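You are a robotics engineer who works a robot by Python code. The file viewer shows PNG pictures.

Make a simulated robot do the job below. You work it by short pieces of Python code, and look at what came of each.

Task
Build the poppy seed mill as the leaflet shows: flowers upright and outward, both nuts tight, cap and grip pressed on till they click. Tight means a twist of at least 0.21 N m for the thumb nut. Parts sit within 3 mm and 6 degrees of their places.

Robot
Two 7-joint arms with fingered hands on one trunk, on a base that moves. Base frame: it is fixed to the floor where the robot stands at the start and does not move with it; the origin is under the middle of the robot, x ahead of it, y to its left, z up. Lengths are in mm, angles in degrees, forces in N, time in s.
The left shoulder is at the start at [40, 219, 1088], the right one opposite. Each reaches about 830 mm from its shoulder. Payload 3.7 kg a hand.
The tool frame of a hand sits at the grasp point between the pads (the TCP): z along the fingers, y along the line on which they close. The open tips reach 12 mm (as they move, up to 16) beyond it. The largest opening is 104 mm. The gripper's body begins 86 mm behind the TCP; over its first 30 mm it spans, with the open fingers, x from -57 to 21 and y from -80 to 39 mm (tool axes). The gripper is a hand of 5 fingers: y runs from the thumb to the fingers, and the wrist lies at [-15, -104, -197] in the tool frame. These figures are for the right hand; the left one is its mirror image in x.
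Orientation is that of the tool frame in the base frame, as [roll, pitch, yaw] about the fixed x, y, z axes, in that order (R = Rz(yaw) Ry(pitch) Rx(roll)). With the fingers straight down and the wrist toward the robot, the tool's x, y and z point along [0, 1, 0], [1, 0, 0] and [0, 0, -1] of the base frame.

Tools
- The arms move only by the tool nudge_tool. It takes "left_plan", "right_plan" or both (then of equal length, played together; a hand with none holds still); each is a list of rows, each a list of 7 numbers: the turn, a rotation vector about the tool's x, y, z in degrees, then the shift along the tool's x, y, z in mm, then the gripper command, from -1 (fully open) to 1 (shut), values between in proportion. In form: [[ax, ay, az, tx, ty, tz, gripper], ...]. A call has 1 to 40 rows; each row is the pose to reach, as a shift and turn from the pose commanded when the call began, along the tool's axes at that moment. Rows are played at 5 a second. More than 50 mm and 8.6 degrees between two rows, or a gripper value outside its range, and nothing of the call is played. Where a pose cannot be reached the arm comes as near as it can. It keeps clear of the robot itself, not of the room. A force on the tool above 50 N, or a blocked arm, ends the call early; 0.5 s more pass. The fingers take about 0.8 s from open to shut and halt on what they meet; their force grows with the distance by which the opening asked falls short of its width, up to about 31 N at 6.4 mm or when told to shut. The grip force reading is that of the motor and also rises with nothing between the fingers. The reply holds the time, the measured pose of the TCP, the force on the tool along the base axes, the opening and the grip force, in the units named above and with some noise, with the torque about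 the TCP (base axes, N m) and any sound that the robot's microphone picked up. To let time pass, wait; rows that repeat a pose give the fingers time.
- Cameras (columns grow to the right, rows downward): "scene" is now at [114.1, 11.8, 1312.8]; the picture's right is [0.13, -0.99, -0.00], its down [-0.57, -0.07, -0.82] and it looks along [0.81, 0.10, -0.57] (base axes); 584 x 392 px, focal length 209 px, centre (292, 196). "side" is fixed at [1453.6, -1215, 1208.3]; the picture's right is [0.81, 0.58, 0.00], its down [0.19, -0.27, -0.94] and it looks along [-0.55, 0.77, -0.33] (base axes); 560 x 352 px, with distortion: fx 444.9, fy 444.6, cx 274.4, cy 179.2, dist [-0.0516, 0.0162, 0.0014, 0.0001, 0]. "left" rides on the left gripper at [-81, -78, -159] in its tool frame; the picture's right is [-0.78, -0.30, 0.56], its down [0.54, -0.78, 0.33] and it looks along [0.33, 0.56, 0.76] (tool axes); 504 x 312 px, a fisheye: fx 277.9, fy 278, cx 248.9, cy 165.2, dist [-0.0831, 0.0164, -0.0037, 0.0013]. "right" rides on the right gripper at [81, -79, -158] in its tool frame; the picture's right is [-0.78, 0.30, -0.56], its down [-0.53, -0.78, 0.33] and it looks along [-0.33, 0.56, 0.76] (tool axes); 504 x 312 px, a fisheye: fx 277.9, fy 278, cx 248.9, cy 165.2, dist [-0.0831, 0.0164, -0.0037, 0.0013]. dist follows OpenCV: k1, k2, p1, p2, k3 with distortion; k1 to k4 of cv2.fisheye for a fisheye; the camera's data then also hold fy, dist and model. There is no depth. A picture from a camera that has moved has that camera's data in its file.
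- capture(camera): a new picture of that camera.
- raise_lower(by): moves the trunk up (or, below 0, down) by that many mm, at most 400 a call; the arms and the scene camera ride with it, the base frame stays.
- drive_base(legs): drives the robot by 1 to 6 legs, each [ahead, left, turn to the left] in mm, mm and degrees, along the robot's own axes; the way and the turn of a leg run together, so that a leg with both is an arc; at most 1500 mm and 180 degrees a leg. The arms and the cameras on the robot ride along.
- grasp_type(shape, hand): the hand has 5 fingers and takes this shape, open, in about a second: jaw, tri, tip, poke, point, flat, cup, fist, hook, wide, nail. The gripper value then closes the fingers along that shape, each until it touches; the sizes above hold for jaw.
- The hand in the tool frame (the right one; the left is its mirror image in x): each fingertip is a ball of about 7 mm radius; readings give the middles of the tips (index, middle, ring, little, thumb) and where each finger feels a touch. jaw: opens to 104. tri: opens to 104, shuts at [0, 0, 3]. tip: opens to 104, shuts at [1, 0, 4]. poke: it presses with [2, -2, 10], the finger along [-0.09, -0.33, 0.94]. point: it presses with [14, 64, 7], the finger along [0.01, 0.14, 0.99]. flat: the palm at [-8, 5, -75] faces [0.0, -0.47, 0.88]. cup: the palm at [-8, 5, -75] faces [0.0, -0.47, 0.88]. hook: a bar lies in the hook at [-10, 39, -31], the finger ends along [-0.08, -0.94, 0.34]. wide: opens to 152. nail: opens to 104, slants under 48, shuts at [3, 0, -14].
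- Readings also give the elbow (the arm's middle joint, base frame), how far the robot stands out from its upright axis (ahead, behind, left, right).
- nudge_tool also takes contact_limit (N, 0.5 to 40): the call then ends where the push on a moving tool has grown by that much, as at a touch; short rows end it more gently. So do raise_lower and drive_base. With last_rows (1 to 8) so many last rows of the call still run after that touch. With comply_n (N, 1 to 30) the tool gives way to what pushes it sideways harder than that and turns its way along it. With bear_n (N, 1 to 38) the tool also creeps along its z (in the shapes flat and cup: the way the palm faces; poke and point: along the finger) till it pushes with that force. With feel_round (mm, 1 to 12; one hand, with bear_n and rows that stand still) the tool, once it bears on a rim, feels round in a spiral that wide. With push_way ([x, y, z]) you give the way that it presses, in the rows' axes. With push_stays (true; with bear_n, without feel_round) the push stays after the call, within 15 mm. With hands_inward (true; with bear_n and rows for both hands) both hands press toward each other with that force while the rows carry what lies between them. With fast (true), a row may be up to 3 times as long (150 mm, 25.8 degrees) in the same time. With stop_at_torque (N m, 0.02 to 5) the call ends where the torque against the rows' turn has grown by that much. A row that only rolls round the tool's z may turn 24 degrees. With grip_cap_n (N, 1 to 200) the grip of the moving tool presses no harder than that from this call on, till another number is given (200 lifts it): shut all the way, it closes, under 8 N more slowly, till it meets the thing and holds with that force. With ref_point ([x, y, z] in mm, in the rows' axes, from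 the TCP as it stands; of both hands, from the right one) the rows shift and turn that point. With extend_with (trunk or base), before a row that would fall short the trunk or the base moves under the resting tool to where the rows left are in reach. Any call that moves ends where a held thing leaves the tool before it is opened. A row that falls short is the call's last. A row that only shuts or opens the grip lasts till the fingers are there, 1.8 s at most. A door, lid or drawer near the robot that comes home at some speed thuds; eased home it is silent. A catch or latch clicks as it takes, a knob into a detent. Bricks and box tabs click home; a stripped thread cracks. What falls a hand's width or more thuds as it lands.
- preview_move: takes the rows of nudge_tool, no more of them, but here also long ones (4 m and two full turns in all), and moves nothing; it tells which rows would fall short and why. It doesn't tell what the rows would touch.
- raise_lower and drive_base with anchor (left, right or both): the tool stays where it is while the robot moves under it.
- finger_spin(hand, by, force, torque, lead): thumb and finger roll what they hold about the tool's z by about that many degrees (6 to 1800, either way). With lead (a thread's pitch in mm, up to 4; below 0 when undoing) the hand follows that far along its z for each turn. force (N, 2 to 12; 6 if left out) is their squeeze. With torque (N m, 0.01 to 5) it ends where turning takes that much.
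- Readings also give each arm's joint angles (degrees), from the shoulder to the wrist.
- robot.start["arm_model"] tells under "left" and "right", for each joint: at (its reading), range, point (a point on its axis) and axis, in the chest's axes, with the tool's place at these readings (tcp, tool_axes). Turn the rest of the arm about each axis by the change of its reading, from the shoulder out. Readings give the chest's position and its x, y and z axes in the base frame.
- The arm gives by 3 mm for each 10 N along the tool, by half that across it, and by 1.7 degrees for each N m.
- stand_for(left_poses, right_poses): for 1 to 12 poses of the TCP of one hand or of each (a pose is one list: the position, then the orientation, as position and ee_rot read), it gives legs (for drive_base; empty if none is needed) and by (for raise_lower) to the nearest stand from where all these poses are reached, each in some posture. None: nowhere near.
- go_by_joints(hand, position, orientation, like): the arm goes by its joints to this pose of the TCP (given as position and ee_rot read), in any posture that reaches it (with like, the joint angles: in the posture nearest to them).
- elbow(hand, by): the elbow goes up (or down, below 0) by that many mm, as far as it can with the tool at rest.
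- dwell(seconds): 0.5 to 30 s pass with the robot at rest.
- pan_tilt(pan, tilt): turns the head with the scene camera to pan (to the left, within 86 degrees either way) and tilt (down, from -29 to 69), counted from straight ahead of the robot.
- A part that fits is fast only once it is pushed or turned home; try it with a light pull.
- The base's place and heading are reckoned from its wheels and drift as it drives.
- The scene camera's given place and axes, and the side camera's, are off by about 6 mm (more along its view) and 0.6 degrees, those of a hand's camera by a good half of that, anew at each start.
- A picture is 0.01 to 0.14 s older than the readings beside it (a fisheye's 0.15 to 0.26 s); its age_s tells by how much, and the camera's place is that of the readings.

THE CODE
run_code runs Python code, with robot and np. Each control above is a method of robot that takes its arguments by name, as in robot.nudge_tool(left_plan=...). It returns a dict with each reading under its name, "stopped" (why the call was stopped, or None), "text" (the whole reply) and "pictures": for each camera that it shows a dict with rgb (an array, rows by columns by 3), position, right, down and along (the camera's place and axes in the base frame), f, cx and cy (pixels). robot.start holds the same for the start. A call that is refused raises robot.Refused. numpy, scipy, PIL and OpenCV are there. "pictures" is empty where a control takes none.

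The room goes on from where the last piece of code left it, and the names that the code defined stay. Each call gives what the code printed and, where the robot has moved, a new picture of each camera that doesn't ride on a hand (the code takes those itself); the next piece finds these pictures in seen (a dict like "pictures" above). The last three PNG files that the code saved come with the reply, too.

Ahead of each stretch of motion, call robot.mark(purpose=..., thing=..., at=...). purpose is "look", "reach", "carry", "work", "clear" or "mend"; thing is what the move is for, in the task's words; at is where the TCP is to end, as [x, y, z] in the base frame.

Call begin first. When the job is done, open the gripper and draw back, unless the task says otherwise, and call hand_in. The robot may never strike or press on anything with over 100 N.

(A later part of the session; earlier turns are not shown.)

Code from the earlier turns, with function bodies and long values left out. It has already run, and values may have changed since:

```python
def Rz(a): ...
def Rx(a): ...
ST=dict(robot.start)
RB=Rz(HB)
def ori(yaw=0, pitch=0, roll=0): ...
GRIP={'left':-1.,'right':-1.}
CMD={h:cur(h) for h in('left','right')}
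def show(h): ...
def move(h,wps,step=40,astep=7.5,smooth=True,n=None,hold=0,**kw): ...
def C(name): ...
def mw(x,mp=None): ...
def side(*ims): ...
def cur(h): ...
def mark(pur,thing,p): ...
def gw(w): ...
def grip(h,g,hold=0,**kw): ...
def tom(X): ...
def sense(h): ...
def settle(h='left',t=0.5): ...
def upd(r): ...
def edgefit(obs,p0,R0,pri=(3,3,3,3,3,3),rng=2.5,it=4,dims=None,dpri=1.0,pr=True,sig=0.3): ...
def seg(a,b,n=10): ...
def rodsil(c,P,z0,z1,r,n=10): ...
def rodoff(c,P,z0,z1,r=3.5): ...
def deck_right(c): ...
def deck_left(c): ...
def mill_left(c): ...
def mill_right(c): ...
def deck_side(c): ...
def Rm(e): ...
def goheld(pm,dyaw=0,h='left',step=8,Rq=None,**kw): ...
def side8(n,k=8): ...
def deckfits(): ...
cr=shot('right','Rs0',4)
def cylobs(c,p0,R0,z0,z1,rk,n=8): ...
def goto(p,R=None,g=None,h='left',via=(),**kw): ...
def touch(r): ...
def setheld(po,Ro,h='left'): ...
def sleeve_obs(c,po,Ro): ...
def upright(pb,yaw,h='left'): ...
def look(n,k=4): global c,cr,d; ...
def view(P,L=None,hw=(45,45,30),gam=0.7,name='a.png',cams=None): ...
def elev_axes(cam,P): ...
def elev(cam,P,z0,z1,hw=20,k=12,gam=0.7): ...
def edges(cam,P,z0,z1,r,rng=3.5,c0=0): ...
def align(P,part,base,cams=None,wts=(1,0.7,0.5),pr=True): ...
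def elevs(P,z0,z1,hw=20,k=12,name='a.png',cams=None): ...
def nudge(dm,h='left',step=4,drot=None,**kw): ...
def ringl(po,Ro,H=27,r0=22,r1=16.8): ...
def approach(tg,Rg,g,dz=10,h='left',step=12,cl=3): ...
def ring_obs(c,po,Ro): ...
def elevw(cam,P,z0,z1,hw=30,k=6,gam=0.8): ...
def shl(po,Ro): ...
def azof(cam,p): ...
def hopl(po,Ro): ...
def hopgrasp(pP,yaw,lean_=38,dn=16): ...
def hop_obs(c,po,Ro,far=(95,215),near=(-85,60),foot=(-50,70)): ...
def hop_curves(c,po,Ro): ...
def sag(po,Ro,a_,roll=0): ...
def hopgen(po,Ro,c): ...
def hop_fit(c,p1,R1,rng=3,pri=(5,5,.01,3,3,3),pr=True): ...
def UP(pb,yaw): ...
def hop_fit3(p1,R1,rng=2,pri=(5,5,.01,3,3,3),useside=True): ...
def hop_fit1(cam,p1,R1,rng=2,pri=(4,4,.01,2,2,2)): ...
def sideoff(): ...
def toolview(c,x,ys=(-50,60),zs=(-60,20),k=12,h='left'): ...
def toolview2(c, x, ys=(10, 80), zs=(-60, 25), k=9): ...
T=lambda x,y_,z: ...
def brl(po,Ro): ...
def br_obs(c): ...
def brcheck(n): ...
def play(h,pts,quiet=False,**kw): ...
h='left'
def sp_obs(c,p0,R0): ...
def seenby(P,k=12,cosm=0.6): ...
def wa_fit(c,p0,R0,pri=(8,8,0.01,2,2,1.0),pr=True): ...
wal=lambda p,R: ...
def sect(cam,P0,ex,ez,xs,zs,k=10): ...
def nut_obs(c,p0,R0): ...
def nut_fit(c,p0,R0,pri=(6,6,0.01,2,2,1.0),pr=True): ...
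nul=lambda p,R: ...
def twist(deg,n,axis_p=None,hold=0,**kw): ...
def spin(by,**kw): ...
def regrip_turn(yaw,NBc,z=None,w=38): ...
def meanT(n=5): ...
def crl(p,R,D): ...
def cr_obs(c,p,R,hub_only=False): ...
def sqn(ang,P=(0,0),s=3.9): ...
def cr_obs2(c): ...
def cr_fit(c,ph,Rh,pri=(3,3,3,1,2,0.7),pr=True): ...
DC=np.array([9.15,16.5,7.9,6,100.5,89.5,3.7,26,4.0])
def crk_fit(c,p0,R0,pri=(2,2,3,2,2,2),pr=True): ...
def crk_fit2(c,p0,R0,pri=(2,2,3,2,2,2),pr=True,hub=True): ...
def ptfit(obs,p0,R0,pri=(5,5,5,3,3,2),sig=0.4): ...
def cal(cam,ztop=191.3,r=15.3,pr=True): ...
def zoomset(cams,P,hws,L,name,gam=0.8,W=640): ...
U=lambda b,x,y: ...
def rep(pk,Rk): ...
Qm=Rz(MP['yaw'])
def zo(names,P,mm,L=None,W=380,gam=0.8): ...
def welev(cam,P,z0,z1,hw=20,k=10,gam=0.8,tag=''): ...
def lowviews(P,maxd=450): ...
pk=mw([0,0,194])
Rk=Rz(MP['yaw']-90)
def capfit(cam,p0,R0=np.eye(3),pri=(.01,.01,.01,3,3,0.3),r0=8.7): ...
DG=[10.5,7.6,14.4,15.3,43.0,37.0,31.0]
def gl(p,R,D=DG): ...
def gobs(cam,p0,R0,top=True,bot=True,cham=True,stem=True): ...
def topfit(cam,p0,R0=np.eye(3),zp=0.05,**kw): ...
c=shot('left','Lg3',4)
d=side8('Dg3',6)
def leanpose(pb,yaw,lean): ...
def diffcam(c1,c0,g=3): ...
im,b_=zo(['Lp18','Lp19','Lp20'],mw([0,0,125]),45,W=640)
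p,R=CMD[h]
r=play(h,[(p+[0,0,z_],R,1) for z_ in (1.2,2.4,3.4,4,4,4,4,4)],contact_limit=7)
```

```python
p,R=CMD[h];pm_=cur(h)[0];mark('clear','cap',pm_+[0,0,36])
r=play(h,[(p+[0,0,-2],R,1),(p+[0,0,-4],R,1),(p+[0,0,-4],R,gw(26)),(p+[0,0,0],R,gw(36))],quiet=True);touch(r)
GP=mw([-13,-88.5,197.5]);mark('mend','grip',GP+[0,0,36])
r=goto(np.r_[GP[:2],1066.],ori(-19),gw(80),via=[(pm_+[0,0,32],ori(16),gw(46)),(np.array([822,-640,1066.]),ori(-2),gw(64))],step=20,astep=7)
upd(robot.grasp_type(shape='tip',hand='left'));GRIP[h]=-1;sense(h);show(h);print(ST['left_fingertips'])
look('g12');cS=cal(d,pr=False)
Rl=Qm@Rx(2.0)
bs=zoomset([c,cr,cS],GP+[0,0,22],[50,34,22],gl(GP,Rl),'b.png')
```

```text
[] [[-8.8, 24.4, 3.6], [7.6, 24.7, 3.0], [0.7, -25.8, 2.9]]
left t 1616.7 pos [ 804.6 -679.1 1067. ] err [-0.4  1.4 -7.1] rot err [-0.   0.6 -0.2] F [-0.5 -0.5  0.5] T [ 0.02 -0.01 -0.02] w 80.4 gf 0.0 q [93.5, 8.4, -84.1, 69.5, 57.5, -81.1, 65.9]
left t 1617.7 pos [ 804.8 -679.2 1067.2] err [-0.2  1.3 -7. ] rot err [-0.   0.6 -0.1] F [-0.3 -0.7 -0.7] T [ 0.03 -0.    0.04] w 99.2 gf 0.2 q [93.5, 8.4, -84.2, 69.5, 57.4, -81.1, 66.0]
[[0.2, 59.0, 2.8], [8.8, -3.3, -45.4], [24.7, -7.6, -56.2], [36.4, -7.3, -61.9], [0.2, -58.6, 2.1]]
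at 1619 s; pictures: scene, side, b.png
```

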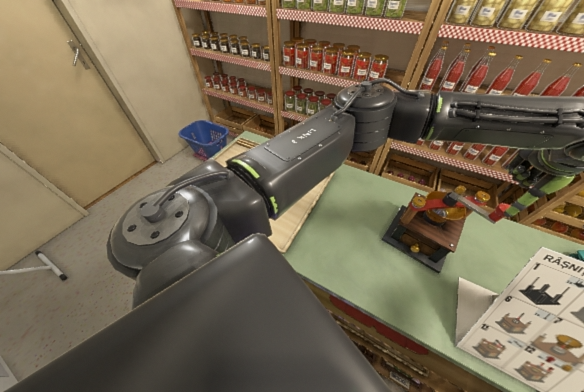

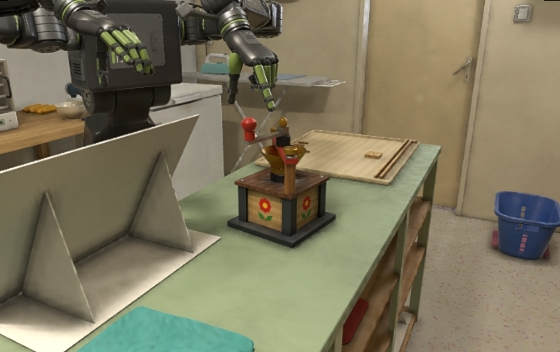

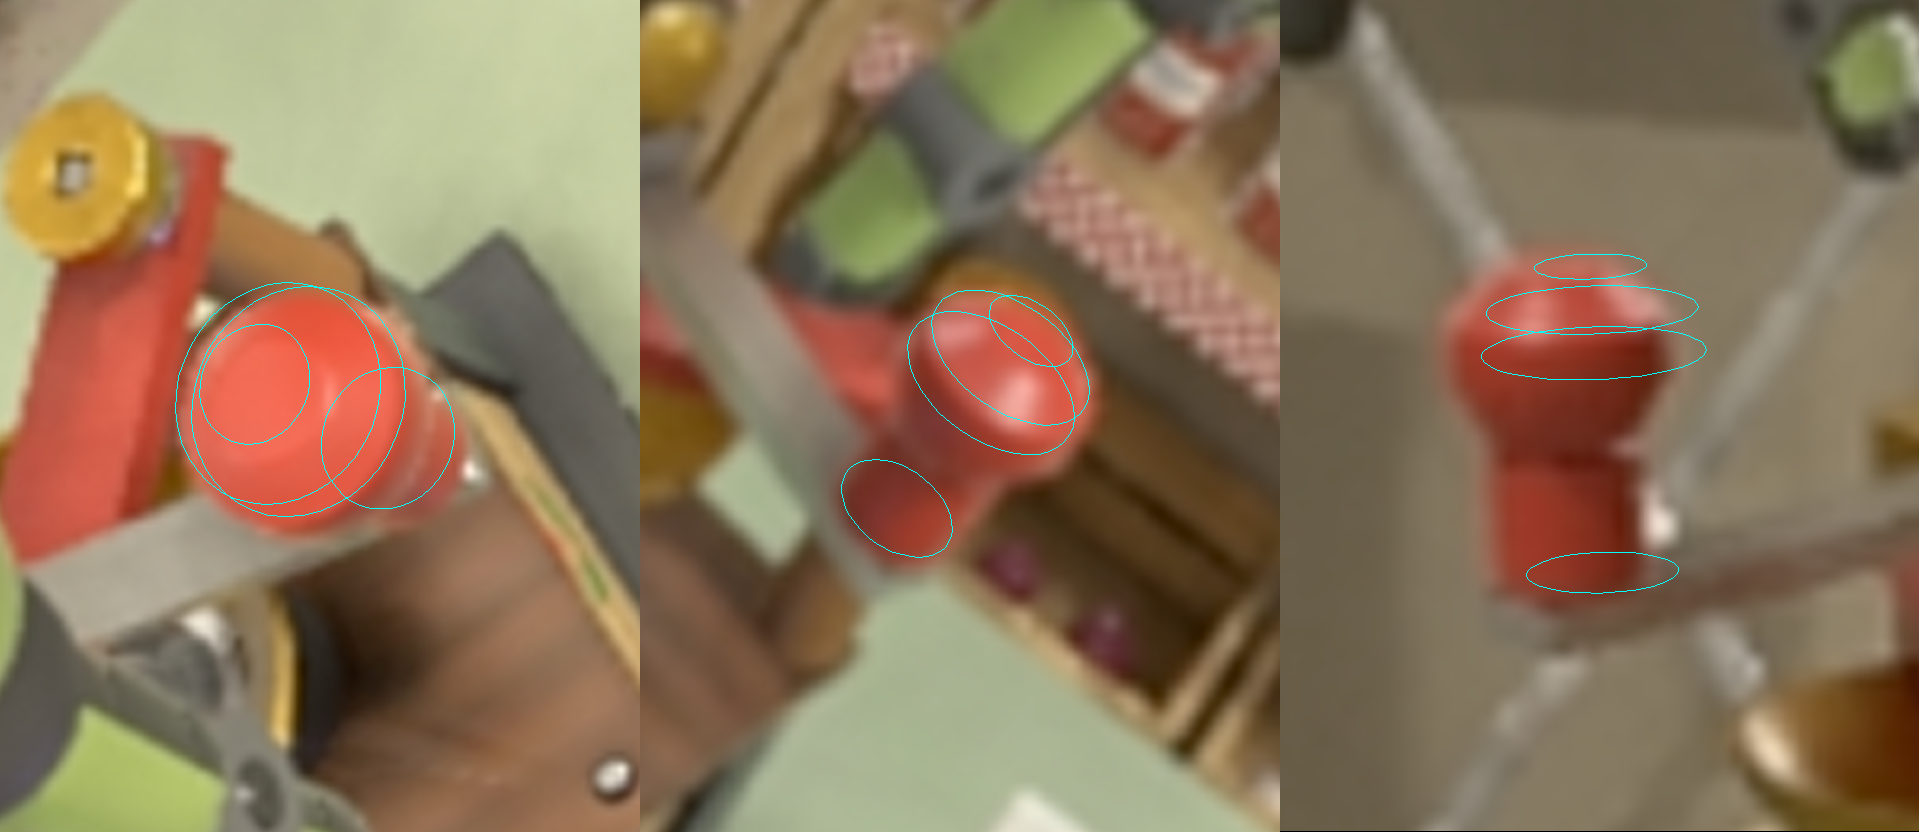

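```python
g0=mw([-18.3,-88.3,197.0]);Rl=Qm@Rz(-12)@Rx(2.0)
pgs,Rgs,dd=edgefit(gobs(c,g0,Rl,stem=False,cham=False),g0,Rl,pri=(1.5,1.5,.01,3,3,0.3),dims=DG,dpri=0.1,rng=3)
KN=pgs+Rgs@[0,0,33];print(tom(pgs),tom(KN))
bs=zoomset([c,cr,cS],GP+[0,0,22],[50,34,22],gl(pgs,Rgs),'b.png')
r=goto(KN+[0,0,3.5],ori(-22),gw(46),via=[(KN+[0,0,22],ori(-21),gw(56))],step=7,contact_limit=2.5,hold=1);print(r['stopped']);settle(h,0.5);show(h)
look('g13');cS=cal(d,pr=False)
pg2,Rg2,dd=edgefit(gobs(c,pgs,Rgs,stem=False,cham=False),pgs,Rgs,pri=(1.5,1.5,.01,3,3,0.3),dims=DG,dpri=0.1,rng=3)
print(cur(h)[1].T@(pg2+Rg2@[0,0,33]-cur(h)[0]),ST['left_fingertips'])
km=tom(pg2+Rg2@[0,0,33])
elevs(km[:2],185,260,35,8,'a.png',cams=(c,cr,cS))
```

```text
edgefit [0.18 2.05 0.   1.64 0.66 0.06] dims [10.51  7.99 14.4  15.3  43.01 37.   31.  ] sd [0.29 0.31 0.01 0.2  0.18 0.31 0.1  0.1  0.1  0.1  0.1  0.1  0.1 ] mean res [-0.03, 0.09]
[-16.56054392 -87.99800733 197.08464214] [-15.6654067  -89.47067407 230.03961115]
left t 1623.4 pos [ 803.  -679.6 1027.8] err [-0.   1.8 -8.5] rot err [0.3 0.5 0.1] F [ 0.8  0.4 -0.4] T [ 0.02  0.01 -0.01] w 42.4 gf 0.0 q [89.6, 9.1, -85.5, 70.9, 54.8, -77.7, 65.4]
None
left t 1624.0 pos [ 803.1 -679.7 1027.9] err [ 0.   1.8 -8.4] rot err [0.3 0.5 0.1] F [-0.7  0.8 -0.8] T [-0.03  0.01 -0.01] w 46.7 gf 0.0 q [89.7, 9.1, -85.5, 70.9, 54.8, -77.7, 65.3]
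edgefit [ 0.32 -0.32  0.   -0.12 -0.33  0.11] dims [10.62  8.03 14.4  15.3  43.02 37.   31.  ] sd [0.36 0.38 0.01 0.26 0.25 0.33 0.18 0.1  0.1  0.1  0.1  0.1  0.1 ] mean res [0.1, 0.06]
[-0.8972123  -0.31824582  1.99538844] [[-0.5, 30.7, 3.5], [8.6, -4.2, -47.5], [25.1, -7.0, -54.4], [36.4, -7.3, -61.9], [-0.4, -30.6, 1.9]]
at 1625 s; pictures: scene, side, b.png, a.png
```

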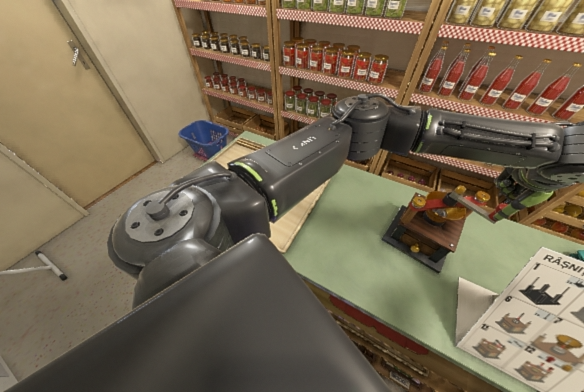

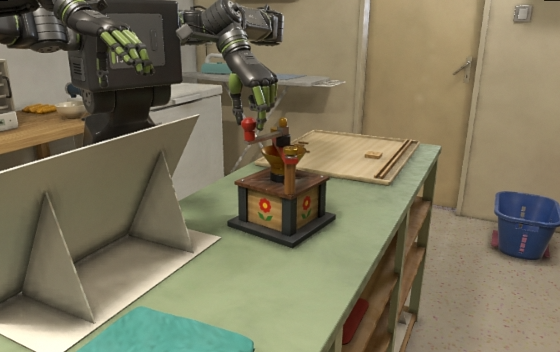

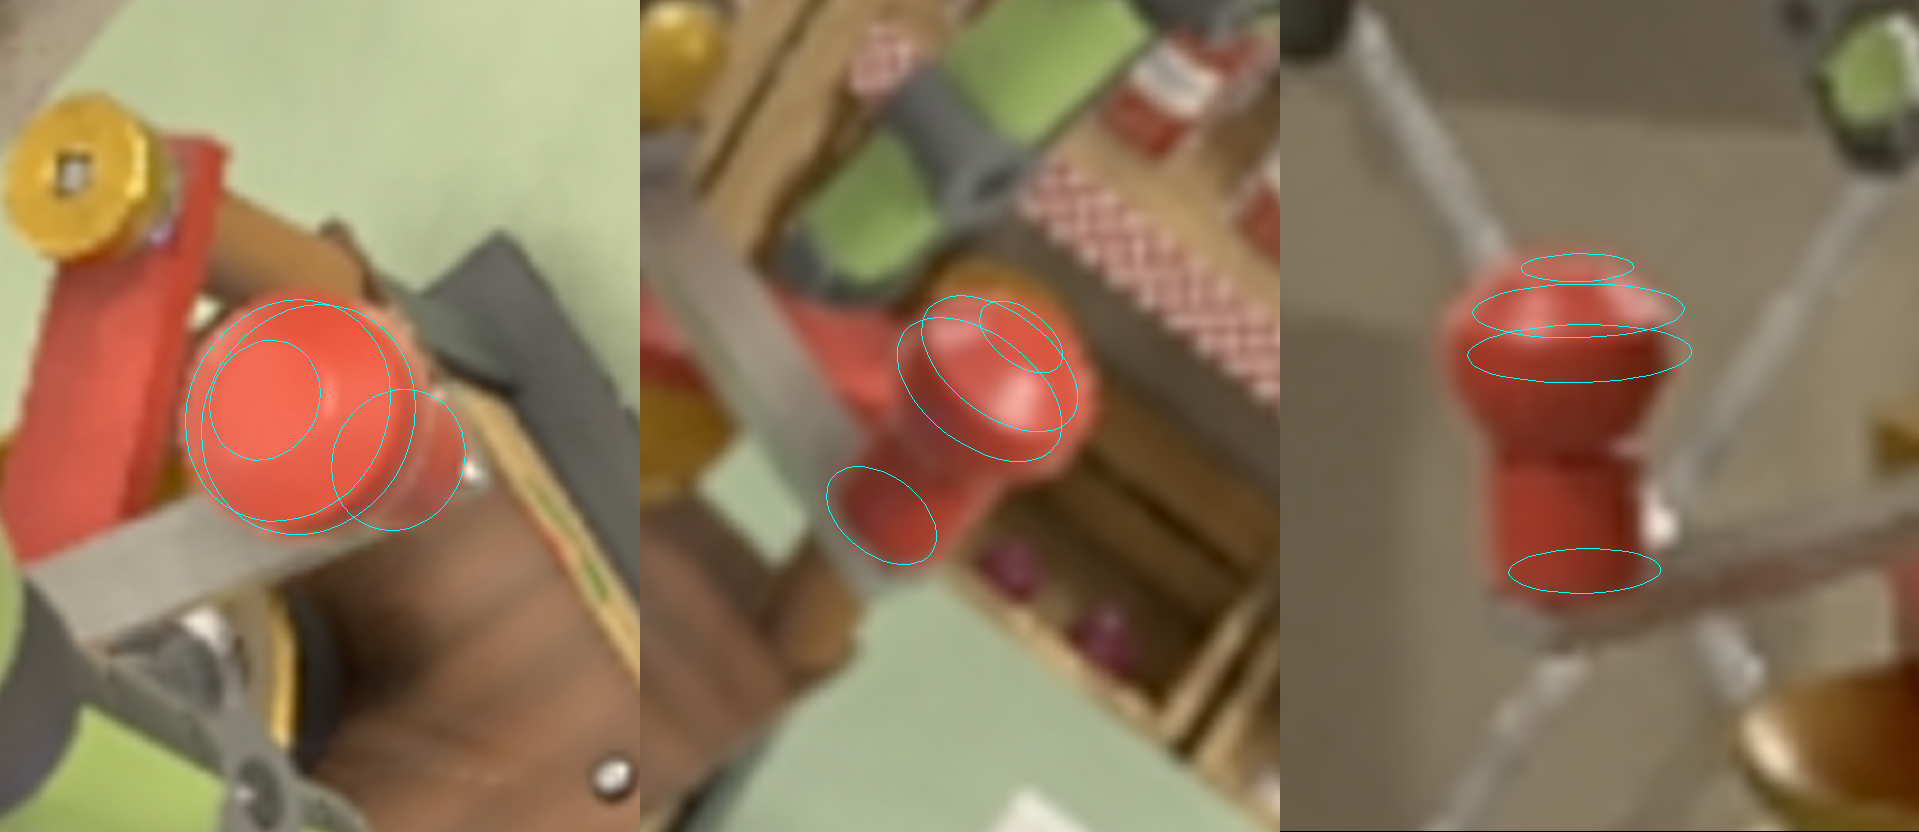

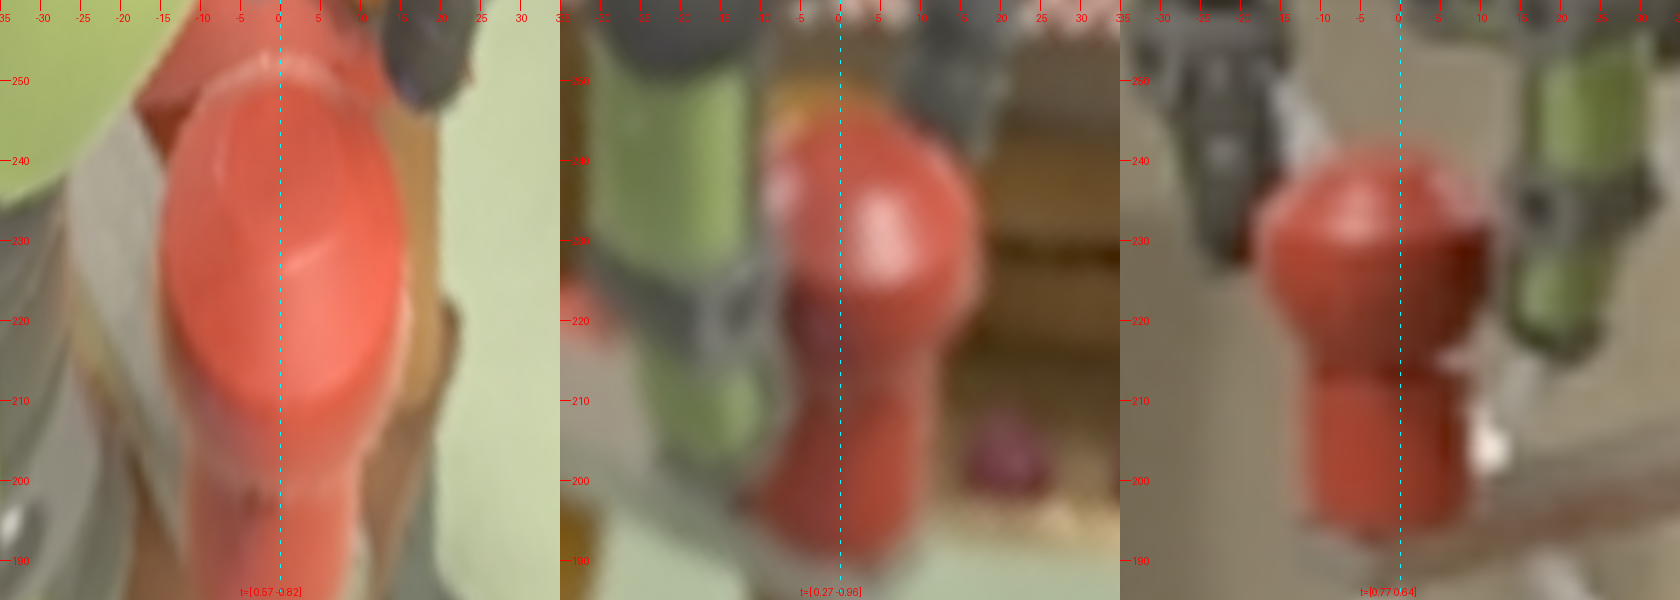

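```python
p,R=CMD[h];R0_=cur(h)[1]
r=move(h,[(p+R0_@[-1.0,-0.4,0]+[0,0,0.8],R,gw(36))],step=2.5,quiet=True)
r=grip(h,1,hold=3,grip_cap_n=10);touch(r);print([l for l in r['text'].split('\n') if 'mean' in l or 'heard' in l])
look('g14');cS=cal(d,pr=False)
elevs(km[:2],180,260,30,9,'a.png',cams=(c,cr,cS))
```

```text
left t 1629.6 pos [ 801.3 -681.9 1029.1] err [-1.   0.4 -8. ] rot err [0.3 0.6 0. ] F [ 0.2 -0.   1. ] T [-0.01  0.02  0.01] w 25.3 gf 10.0 q [89.8, 8.8, -85.4, 70.6, 54.8, -77.8, 65.4]
['left_touch: [[-0.7, 15.8, 4.9], -, -, -, [0.1, -15.0, 4.1]]'] [[-1.3, 20.6, 4.2], [8.6, -4.7, -56.8], [0.1, -20.2, 3.2]]
['left_mean force: [-0.18, -0.04, 0.17]', 'right_mean force: [0.22, 0.18, 0.08]']
at 1631 s; pictures: scene, side, a.png
```

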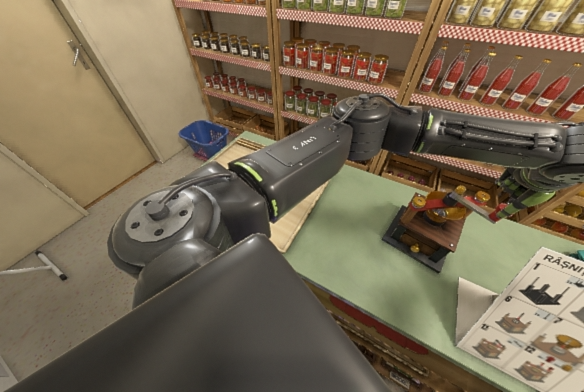

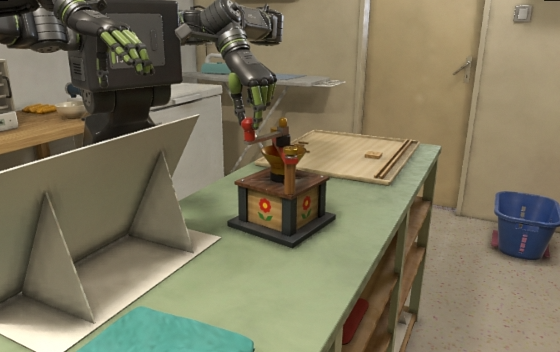

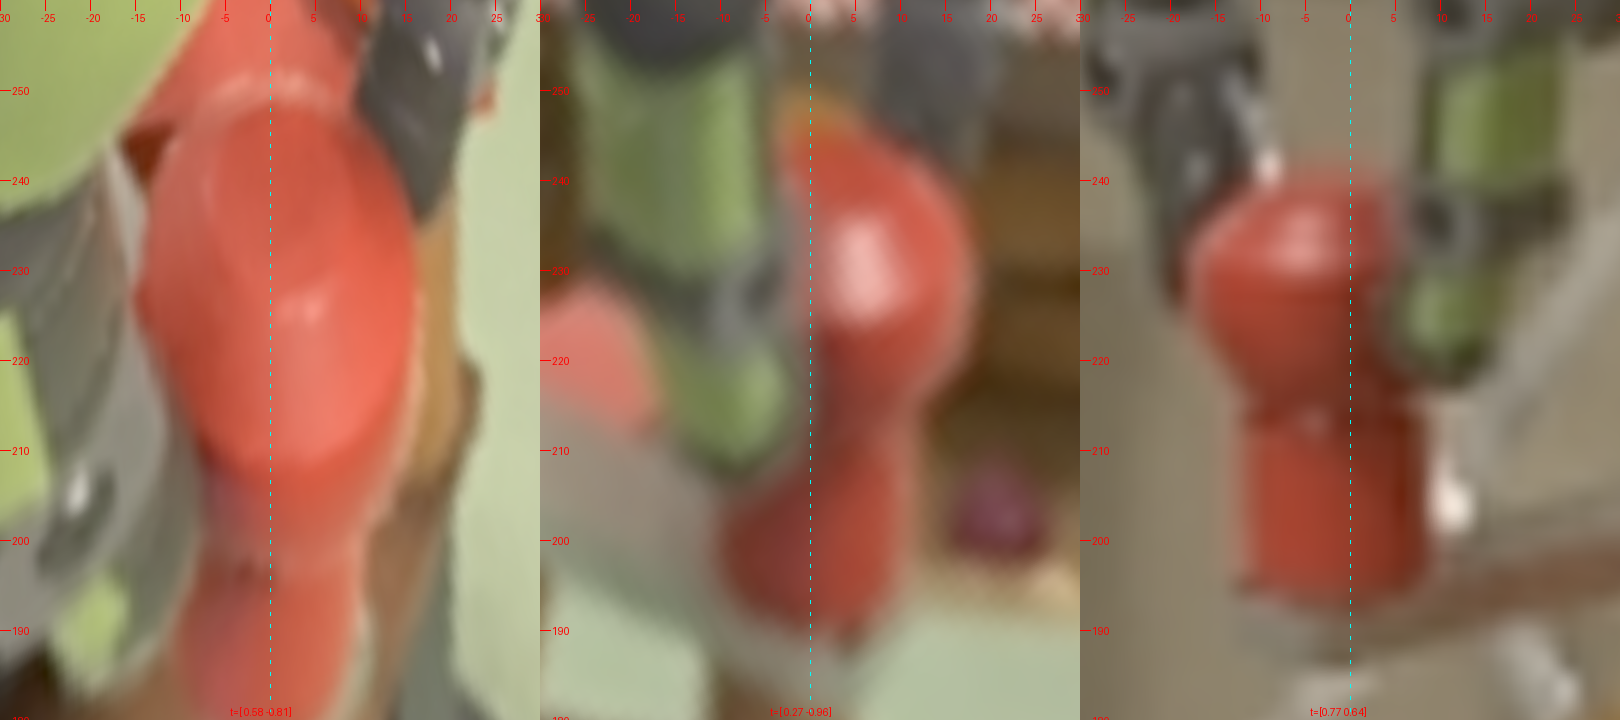

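```python
p,R=CMD[h];inw=mw([0,0,0])-cur(h)[0];inw[2]=0;inw/=np.linalg.norm(inw)
pts=[(p+inw*0.3*z_+[0,0,z_],R,1) for z_ in (1.5,3,4.5,6,7.5,7.5,7.5,7.5)]
r=play(h,pts,contact_limit=5);print(r['stopped'],[l for l in r['text'].split('\n') if 'mean' in l or 'heard' in l]);touch(r)
look('g15');cS=cal(d,pr=False)
side(*[elev(x,km[:2],180,255,25,9) for x in (C('Rg14'),cr,C('Dg14'),d)]).save('a.png')
im,b_=zo(['Dg14','Dg15'],mw([0,-40,205]),70,W=700);im.save('c.png')
```

```text
left t 1634.5 pos [ 802.5 -679.6 1035.7] err [-0.6  0.6 -8.9] rot err [0.3 0.6 0. ] F [ 0.3  0.5 -2.2] T [-0.04 -0.   -0.02] w 26.0 gf 9.3 q [91.3, 9.2, -86.5, 70.9, 56.5, -77.6, 65.5]
None ['left_mean force: [0.39, 1.08, -1.67]', 'right_mean force: [-0.25, -0.26, -0.37]']
['left_touch: [[-0.7, 16.3, 5.0], -, -, -, [-0.9, -14.8, 2.8]]'] [[-1.3, 20.6, 4.2], [8.7, -3.0, -58.9], [1.0, -20.8, 3.2]]
at 1636 s; pictures: scene, side, a.png, c.png
```

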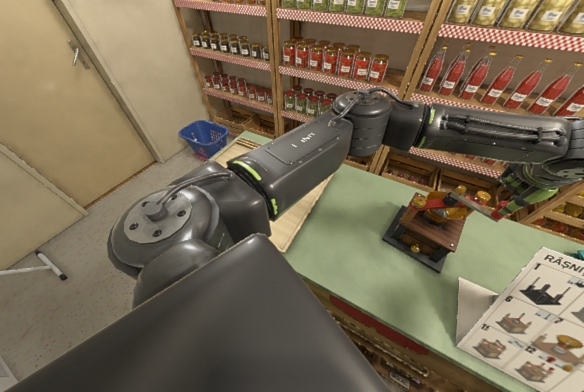

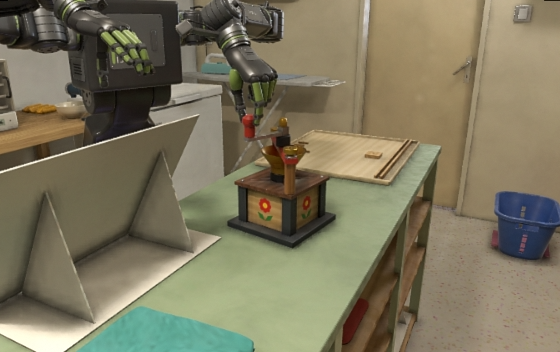

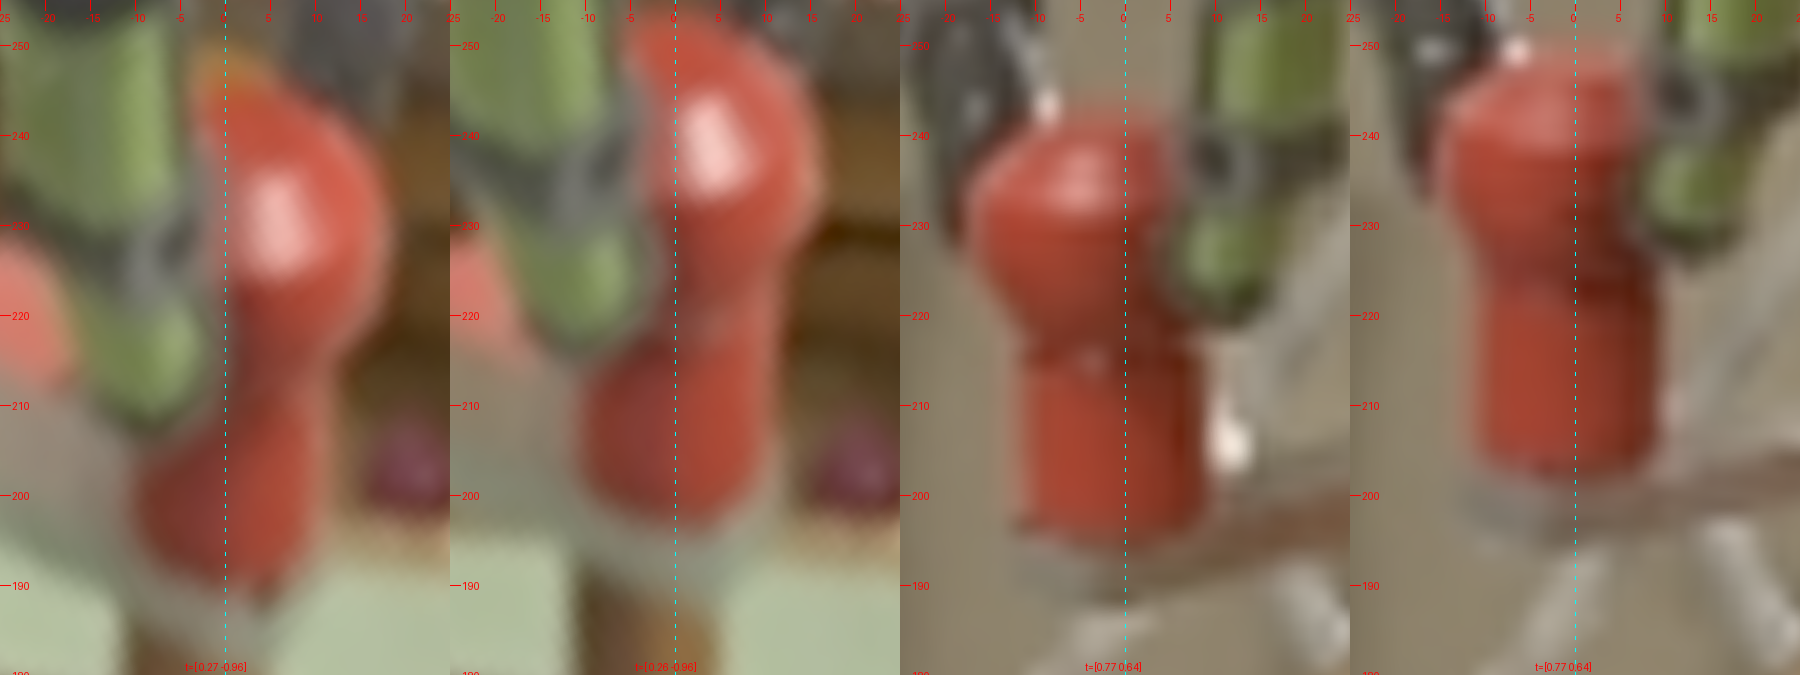

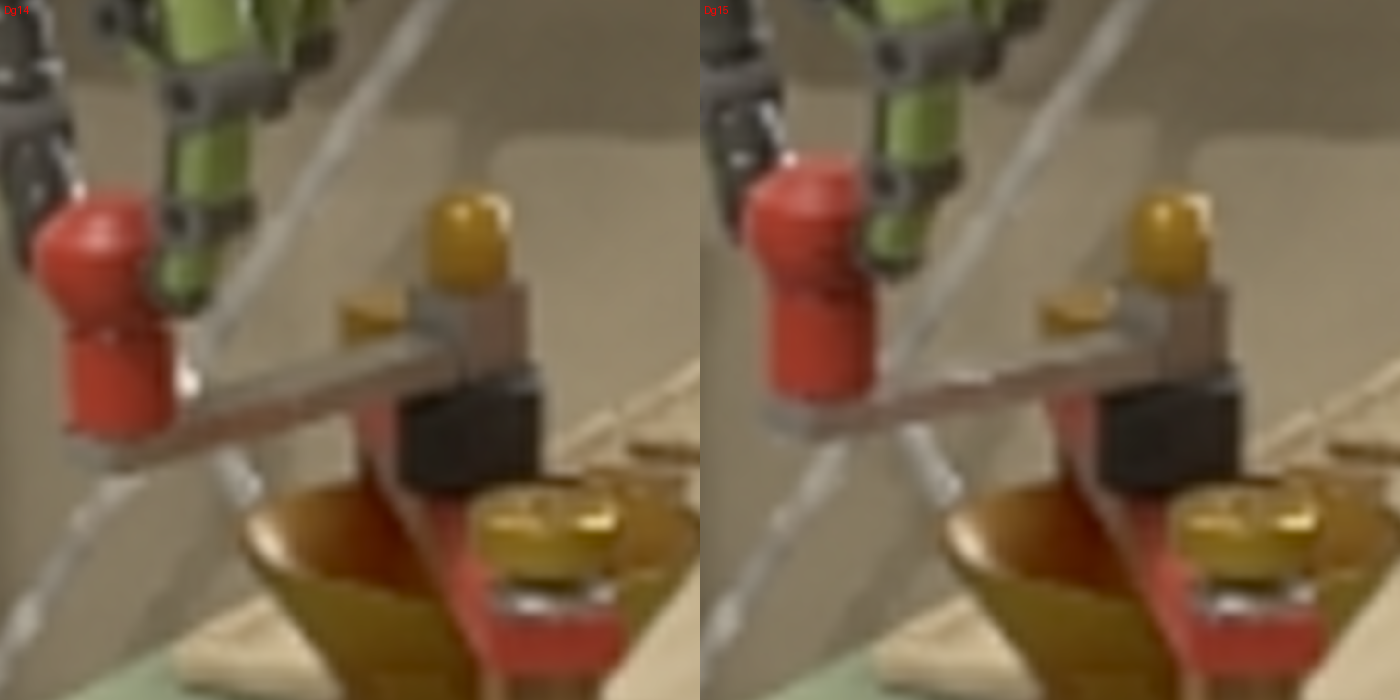

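```python
p,R=CMD[h]
pts=[(p+inw*a_+[0,0,z_],R,1) for a_,z_ in ((0.6,1),(1.3,2),(2,2.8),(2.8,3.3),(2.8,3.3),(2.8,3.3),(2.8,3.3),(2.8,3.3))]
r=play(h,pts,contact_limit=5);print(r['stopped'],[l for l in r['text'].split('\n') if 'mean' in l or 'heard' in l]);touch(r)
look('g16');cS=cal(d,pr=False)
side(*[elev(x,km[:2],180,255,25,9) for x in (C('Rg15'),cr,C('Dg15'),d)]).save('a.png')
im,b_=zo(['Dg15','Dg16'],mw([0,-40,205]),70,W=700);im.save('c.png');print(RB,inw)
```

```text
left t 1639.5 pos [ 803.4 -677.4 1040.2] err [-0.7  0.2 -7.7] rot err [0.2 0.6 0.1] F [ 0.8  1.5 -3.6] T [ 0.03  0.   -0.01] w 25.8 gf 10.2 q [91.6, 9.6, -86.2, 71.2, 56.7, -77.8, 65.2]
None ['left_mean force: [0.67, 1.15, -3.28]', 'right_mean force: [0.0, 0.16, -0.17]']
['left_touch: [[-1.0, 15.4, 5.0], -, -, -, [-1.8, -15.2, 3.9]]'] [[-1.3, 20.6, 4.2], [8.7, -3.0, -58.9], [-0.9, -20.6, 2.5]]
[[ 0.9862856  -0.16504761  0.        ]
 [ 0.16504761  0.9862856   0.        ]
 [ 0.          0.          1.        ]] [0.35985065 0.93300992 0.        ]
at 1641 s; pictures: scene, side, a.png, c.png
```

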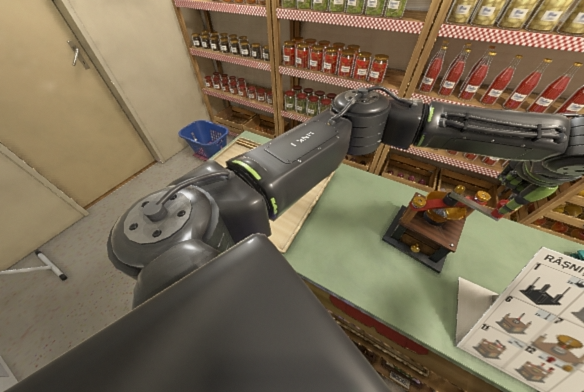

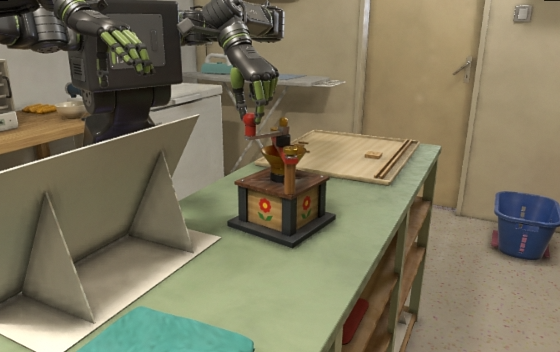

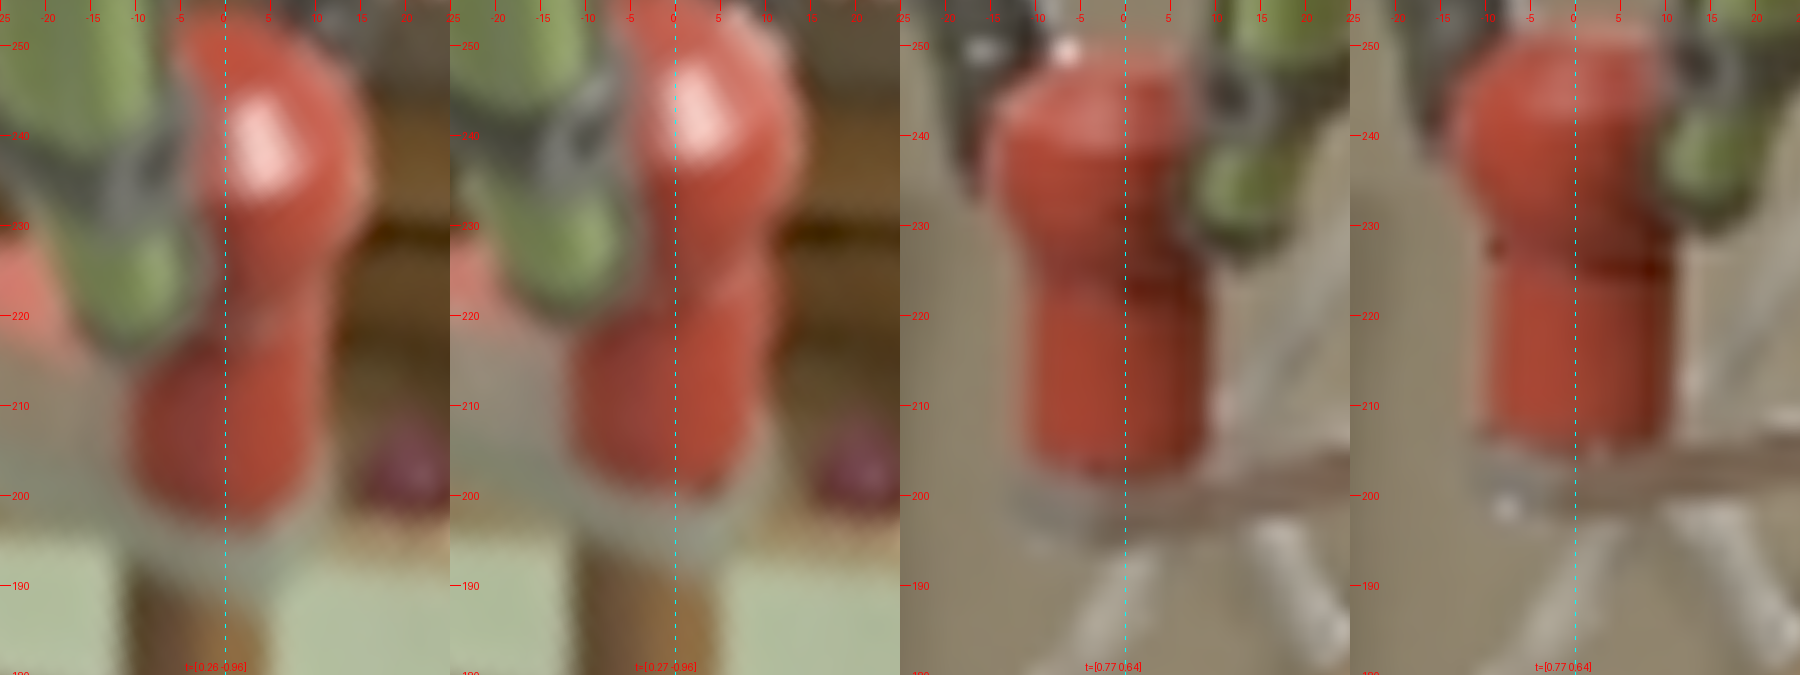

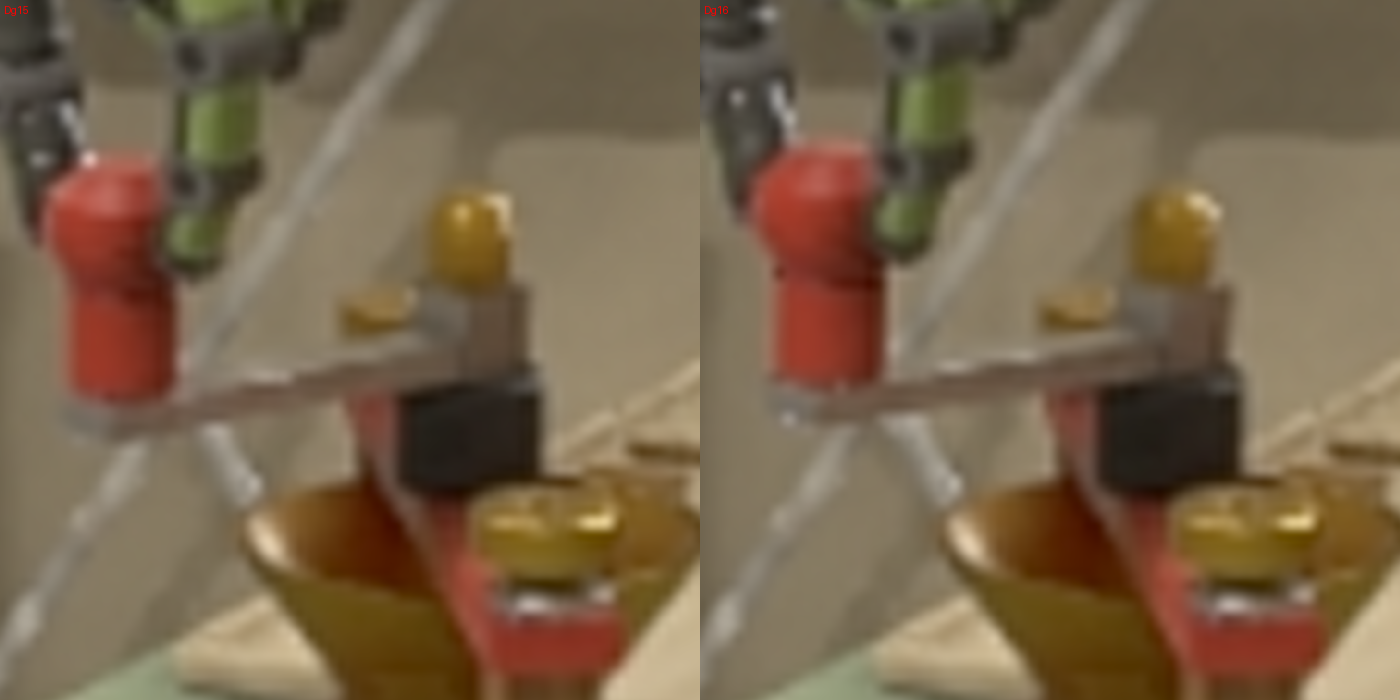

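```python
p,R=CMD[h]
pts=[(p+inw*a_+[0,0,z_],R,1) for a_,z_ in ((0.8,0.2),(1.6,0.4),(2.4,0.5),(2.4,0.5),(2.4,0.5),(2.4,0.5),(2.4,0.5))]
r=play(h,pts,contact_limit=5);print(r['stopped'],[l for l in r['text'].split('\n') if 'mean' in l or 'heard' in l]);touch(r)
look('g17');cS=cal(d,pr=False)
side(*[elev(x,km[:2],180,255,25,9) for x in (C('Rg16'),cr,C('Dg16'),d)]).save('a.png')
im,b_=zo(['Dg16','Dg17'],mw([0,-40,205]),70,W=700);im.save('c.png')
```

```text
left t 1644.7 pos [ 802.9 -675.5 1040.3] err [-2.1 -0.2 -8.2] rot err [0.2 0.6 0. ] F [-0.6 -2.1 -2.7] T [-0.04  0.01 -0.02] w 24.6 gf 9.9 q [91.6, 10.1, -86.1, 71.8, 56.8, -77.9, 65.1]
None ['left_mean force: [0.13, -1.52, -2.49]', 'right_mean force: [-0.07, -0.08, -0.04]']
['left_touch: [[-0.2, 15.2, 4.0], -, -, -, [-0.2, -14.7, 4.3]]'] [[-0.2, 20.3, 4.0], [8.7, -3.0, -58.9], [-0.9, -20.6, 2.5]]
at 1646 s; pictures: scene, side, a.png, c.png
```

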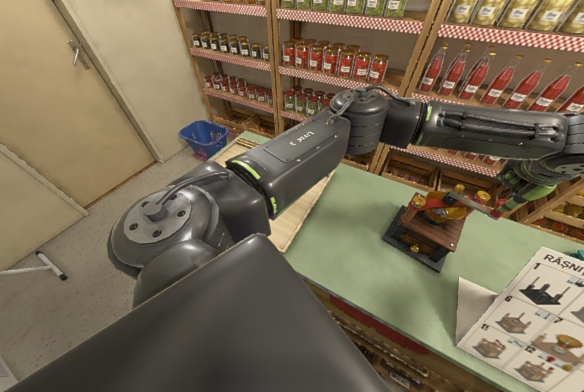

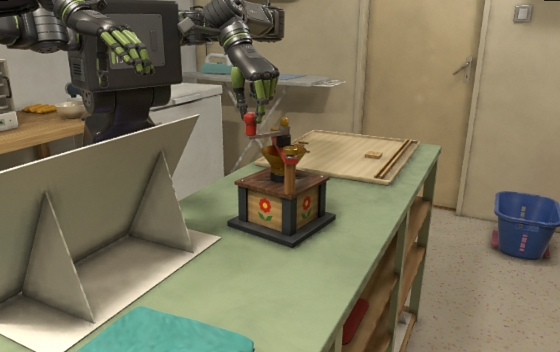

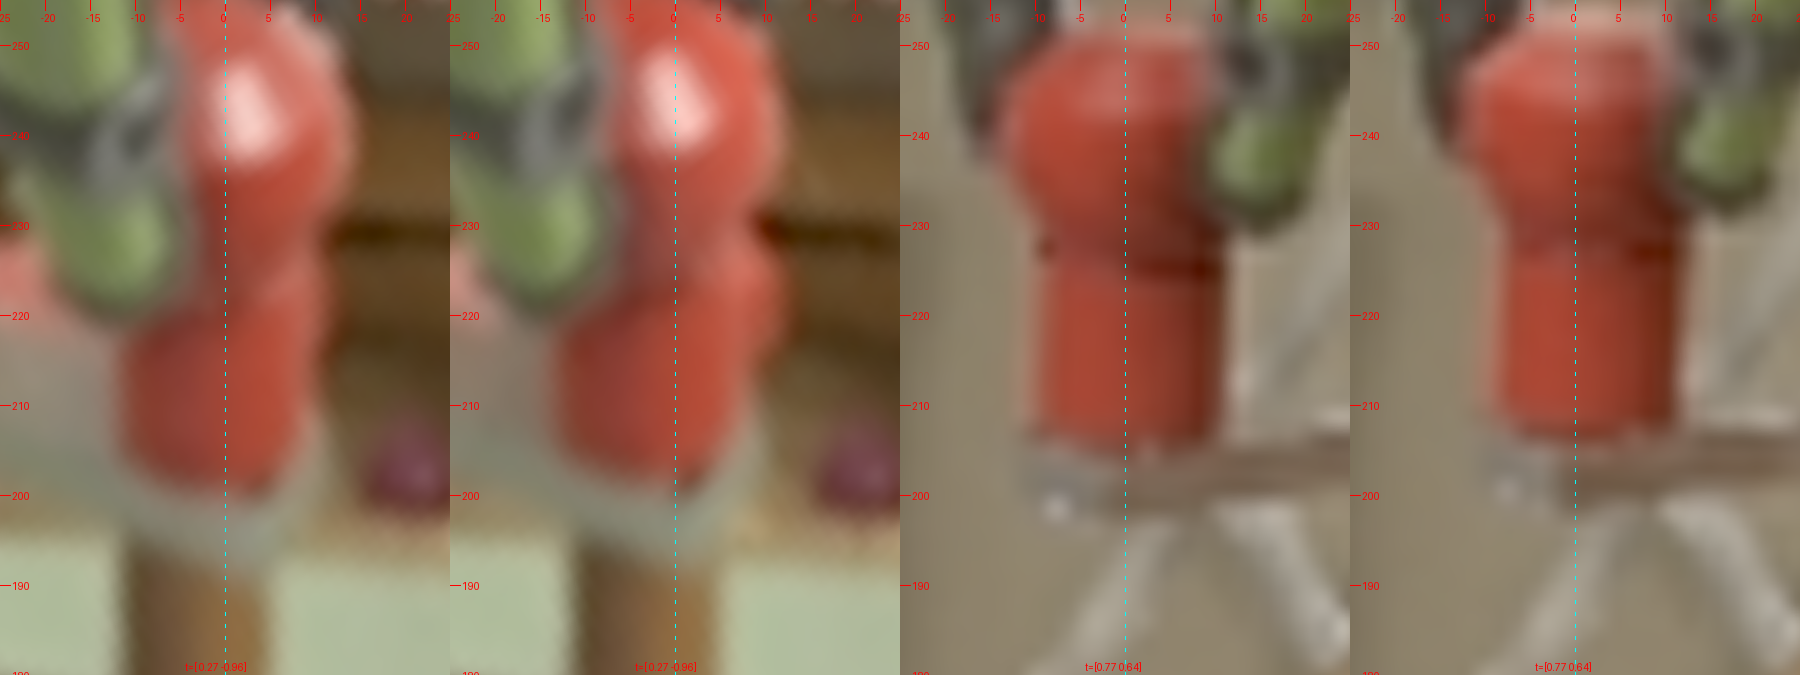

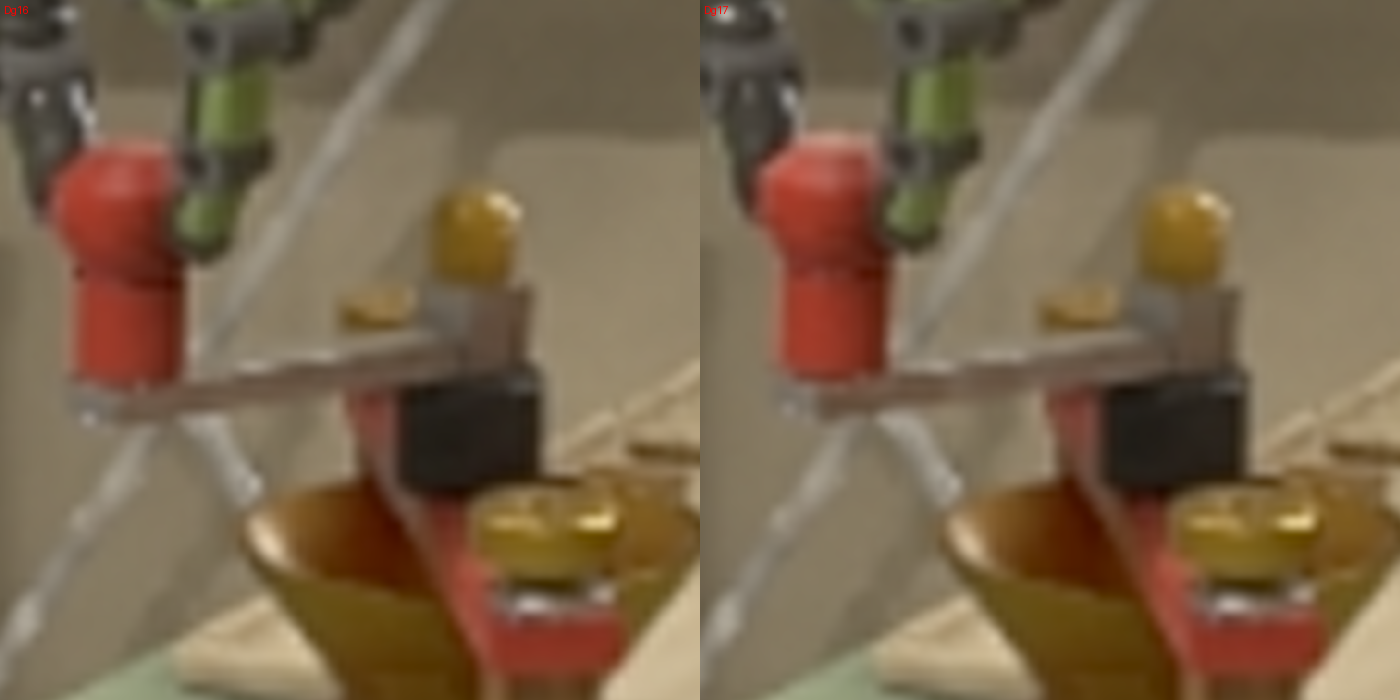

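```python
mark('work','crank',mw([0,-91,233]))
p,R=CMD[h];pm_=cur(h)[0];ap=mw([0,0,0]);pts=[]
for t_ in np.linspace(0,1,9)[1:]:
    f_=min(1,t_*2);dl_=(-inw*7.0+np.array([0,0,-11.0]))*f_;D=Rz(11.0*max(0,(t_-0.25)/0.75))
    q_=ap+D@(pm_+dl_-ap);pts.append((p+(q_-pm_),D@R,1))
r=play(h,pts+[pts[-1]]*3,contact_limit=6);print(r['stopped'],[l for l in r['text'].split('\n') if 'mean' in l or 'heard' in l]);touch(r)
look('g18');cS=cal(d,pr=False)
print(tom(cur(h)[0]))
elevs([0,-90],180,255,25,9,'a.png',cams=(c,cr,cS))
bs=zoomset([c,cr,cS],mw([0,-45,205]),[110,60,36],crl(pk,Rk,DC),'b.png')
```

```text
left t 1648.3 pos [ 817.8 -686.9 1030.7] err [-1.8 -0.1 -6.7] rot err [ 0.   0.8 -0.3] F [-0.2 -1.3  1.8] T [ 0.02 -0.    0.03] w 25.9 gf 10.1 q [90.8, 4.0, -86.6, 62.0, 54.3, -81.0, 71.6]
None ['left_mean force: [-0.38, -1.35, 1.27]', 'right_mean force: [-0.03, -0.31, -0.15]']
['left_touch: [[0.5, 14.3, 4.3], -, -, -, [0.5, -16.1, 3.0]]'] [[-0.9, 18.7, 3.9], [8.7, -3.0, -58.9], [0.8, -21.0, 3.2]]
[  0.2368188  -93.43047611 234.94600165]
at 1650 s; pictures: scene, side, a.png, b.png
```

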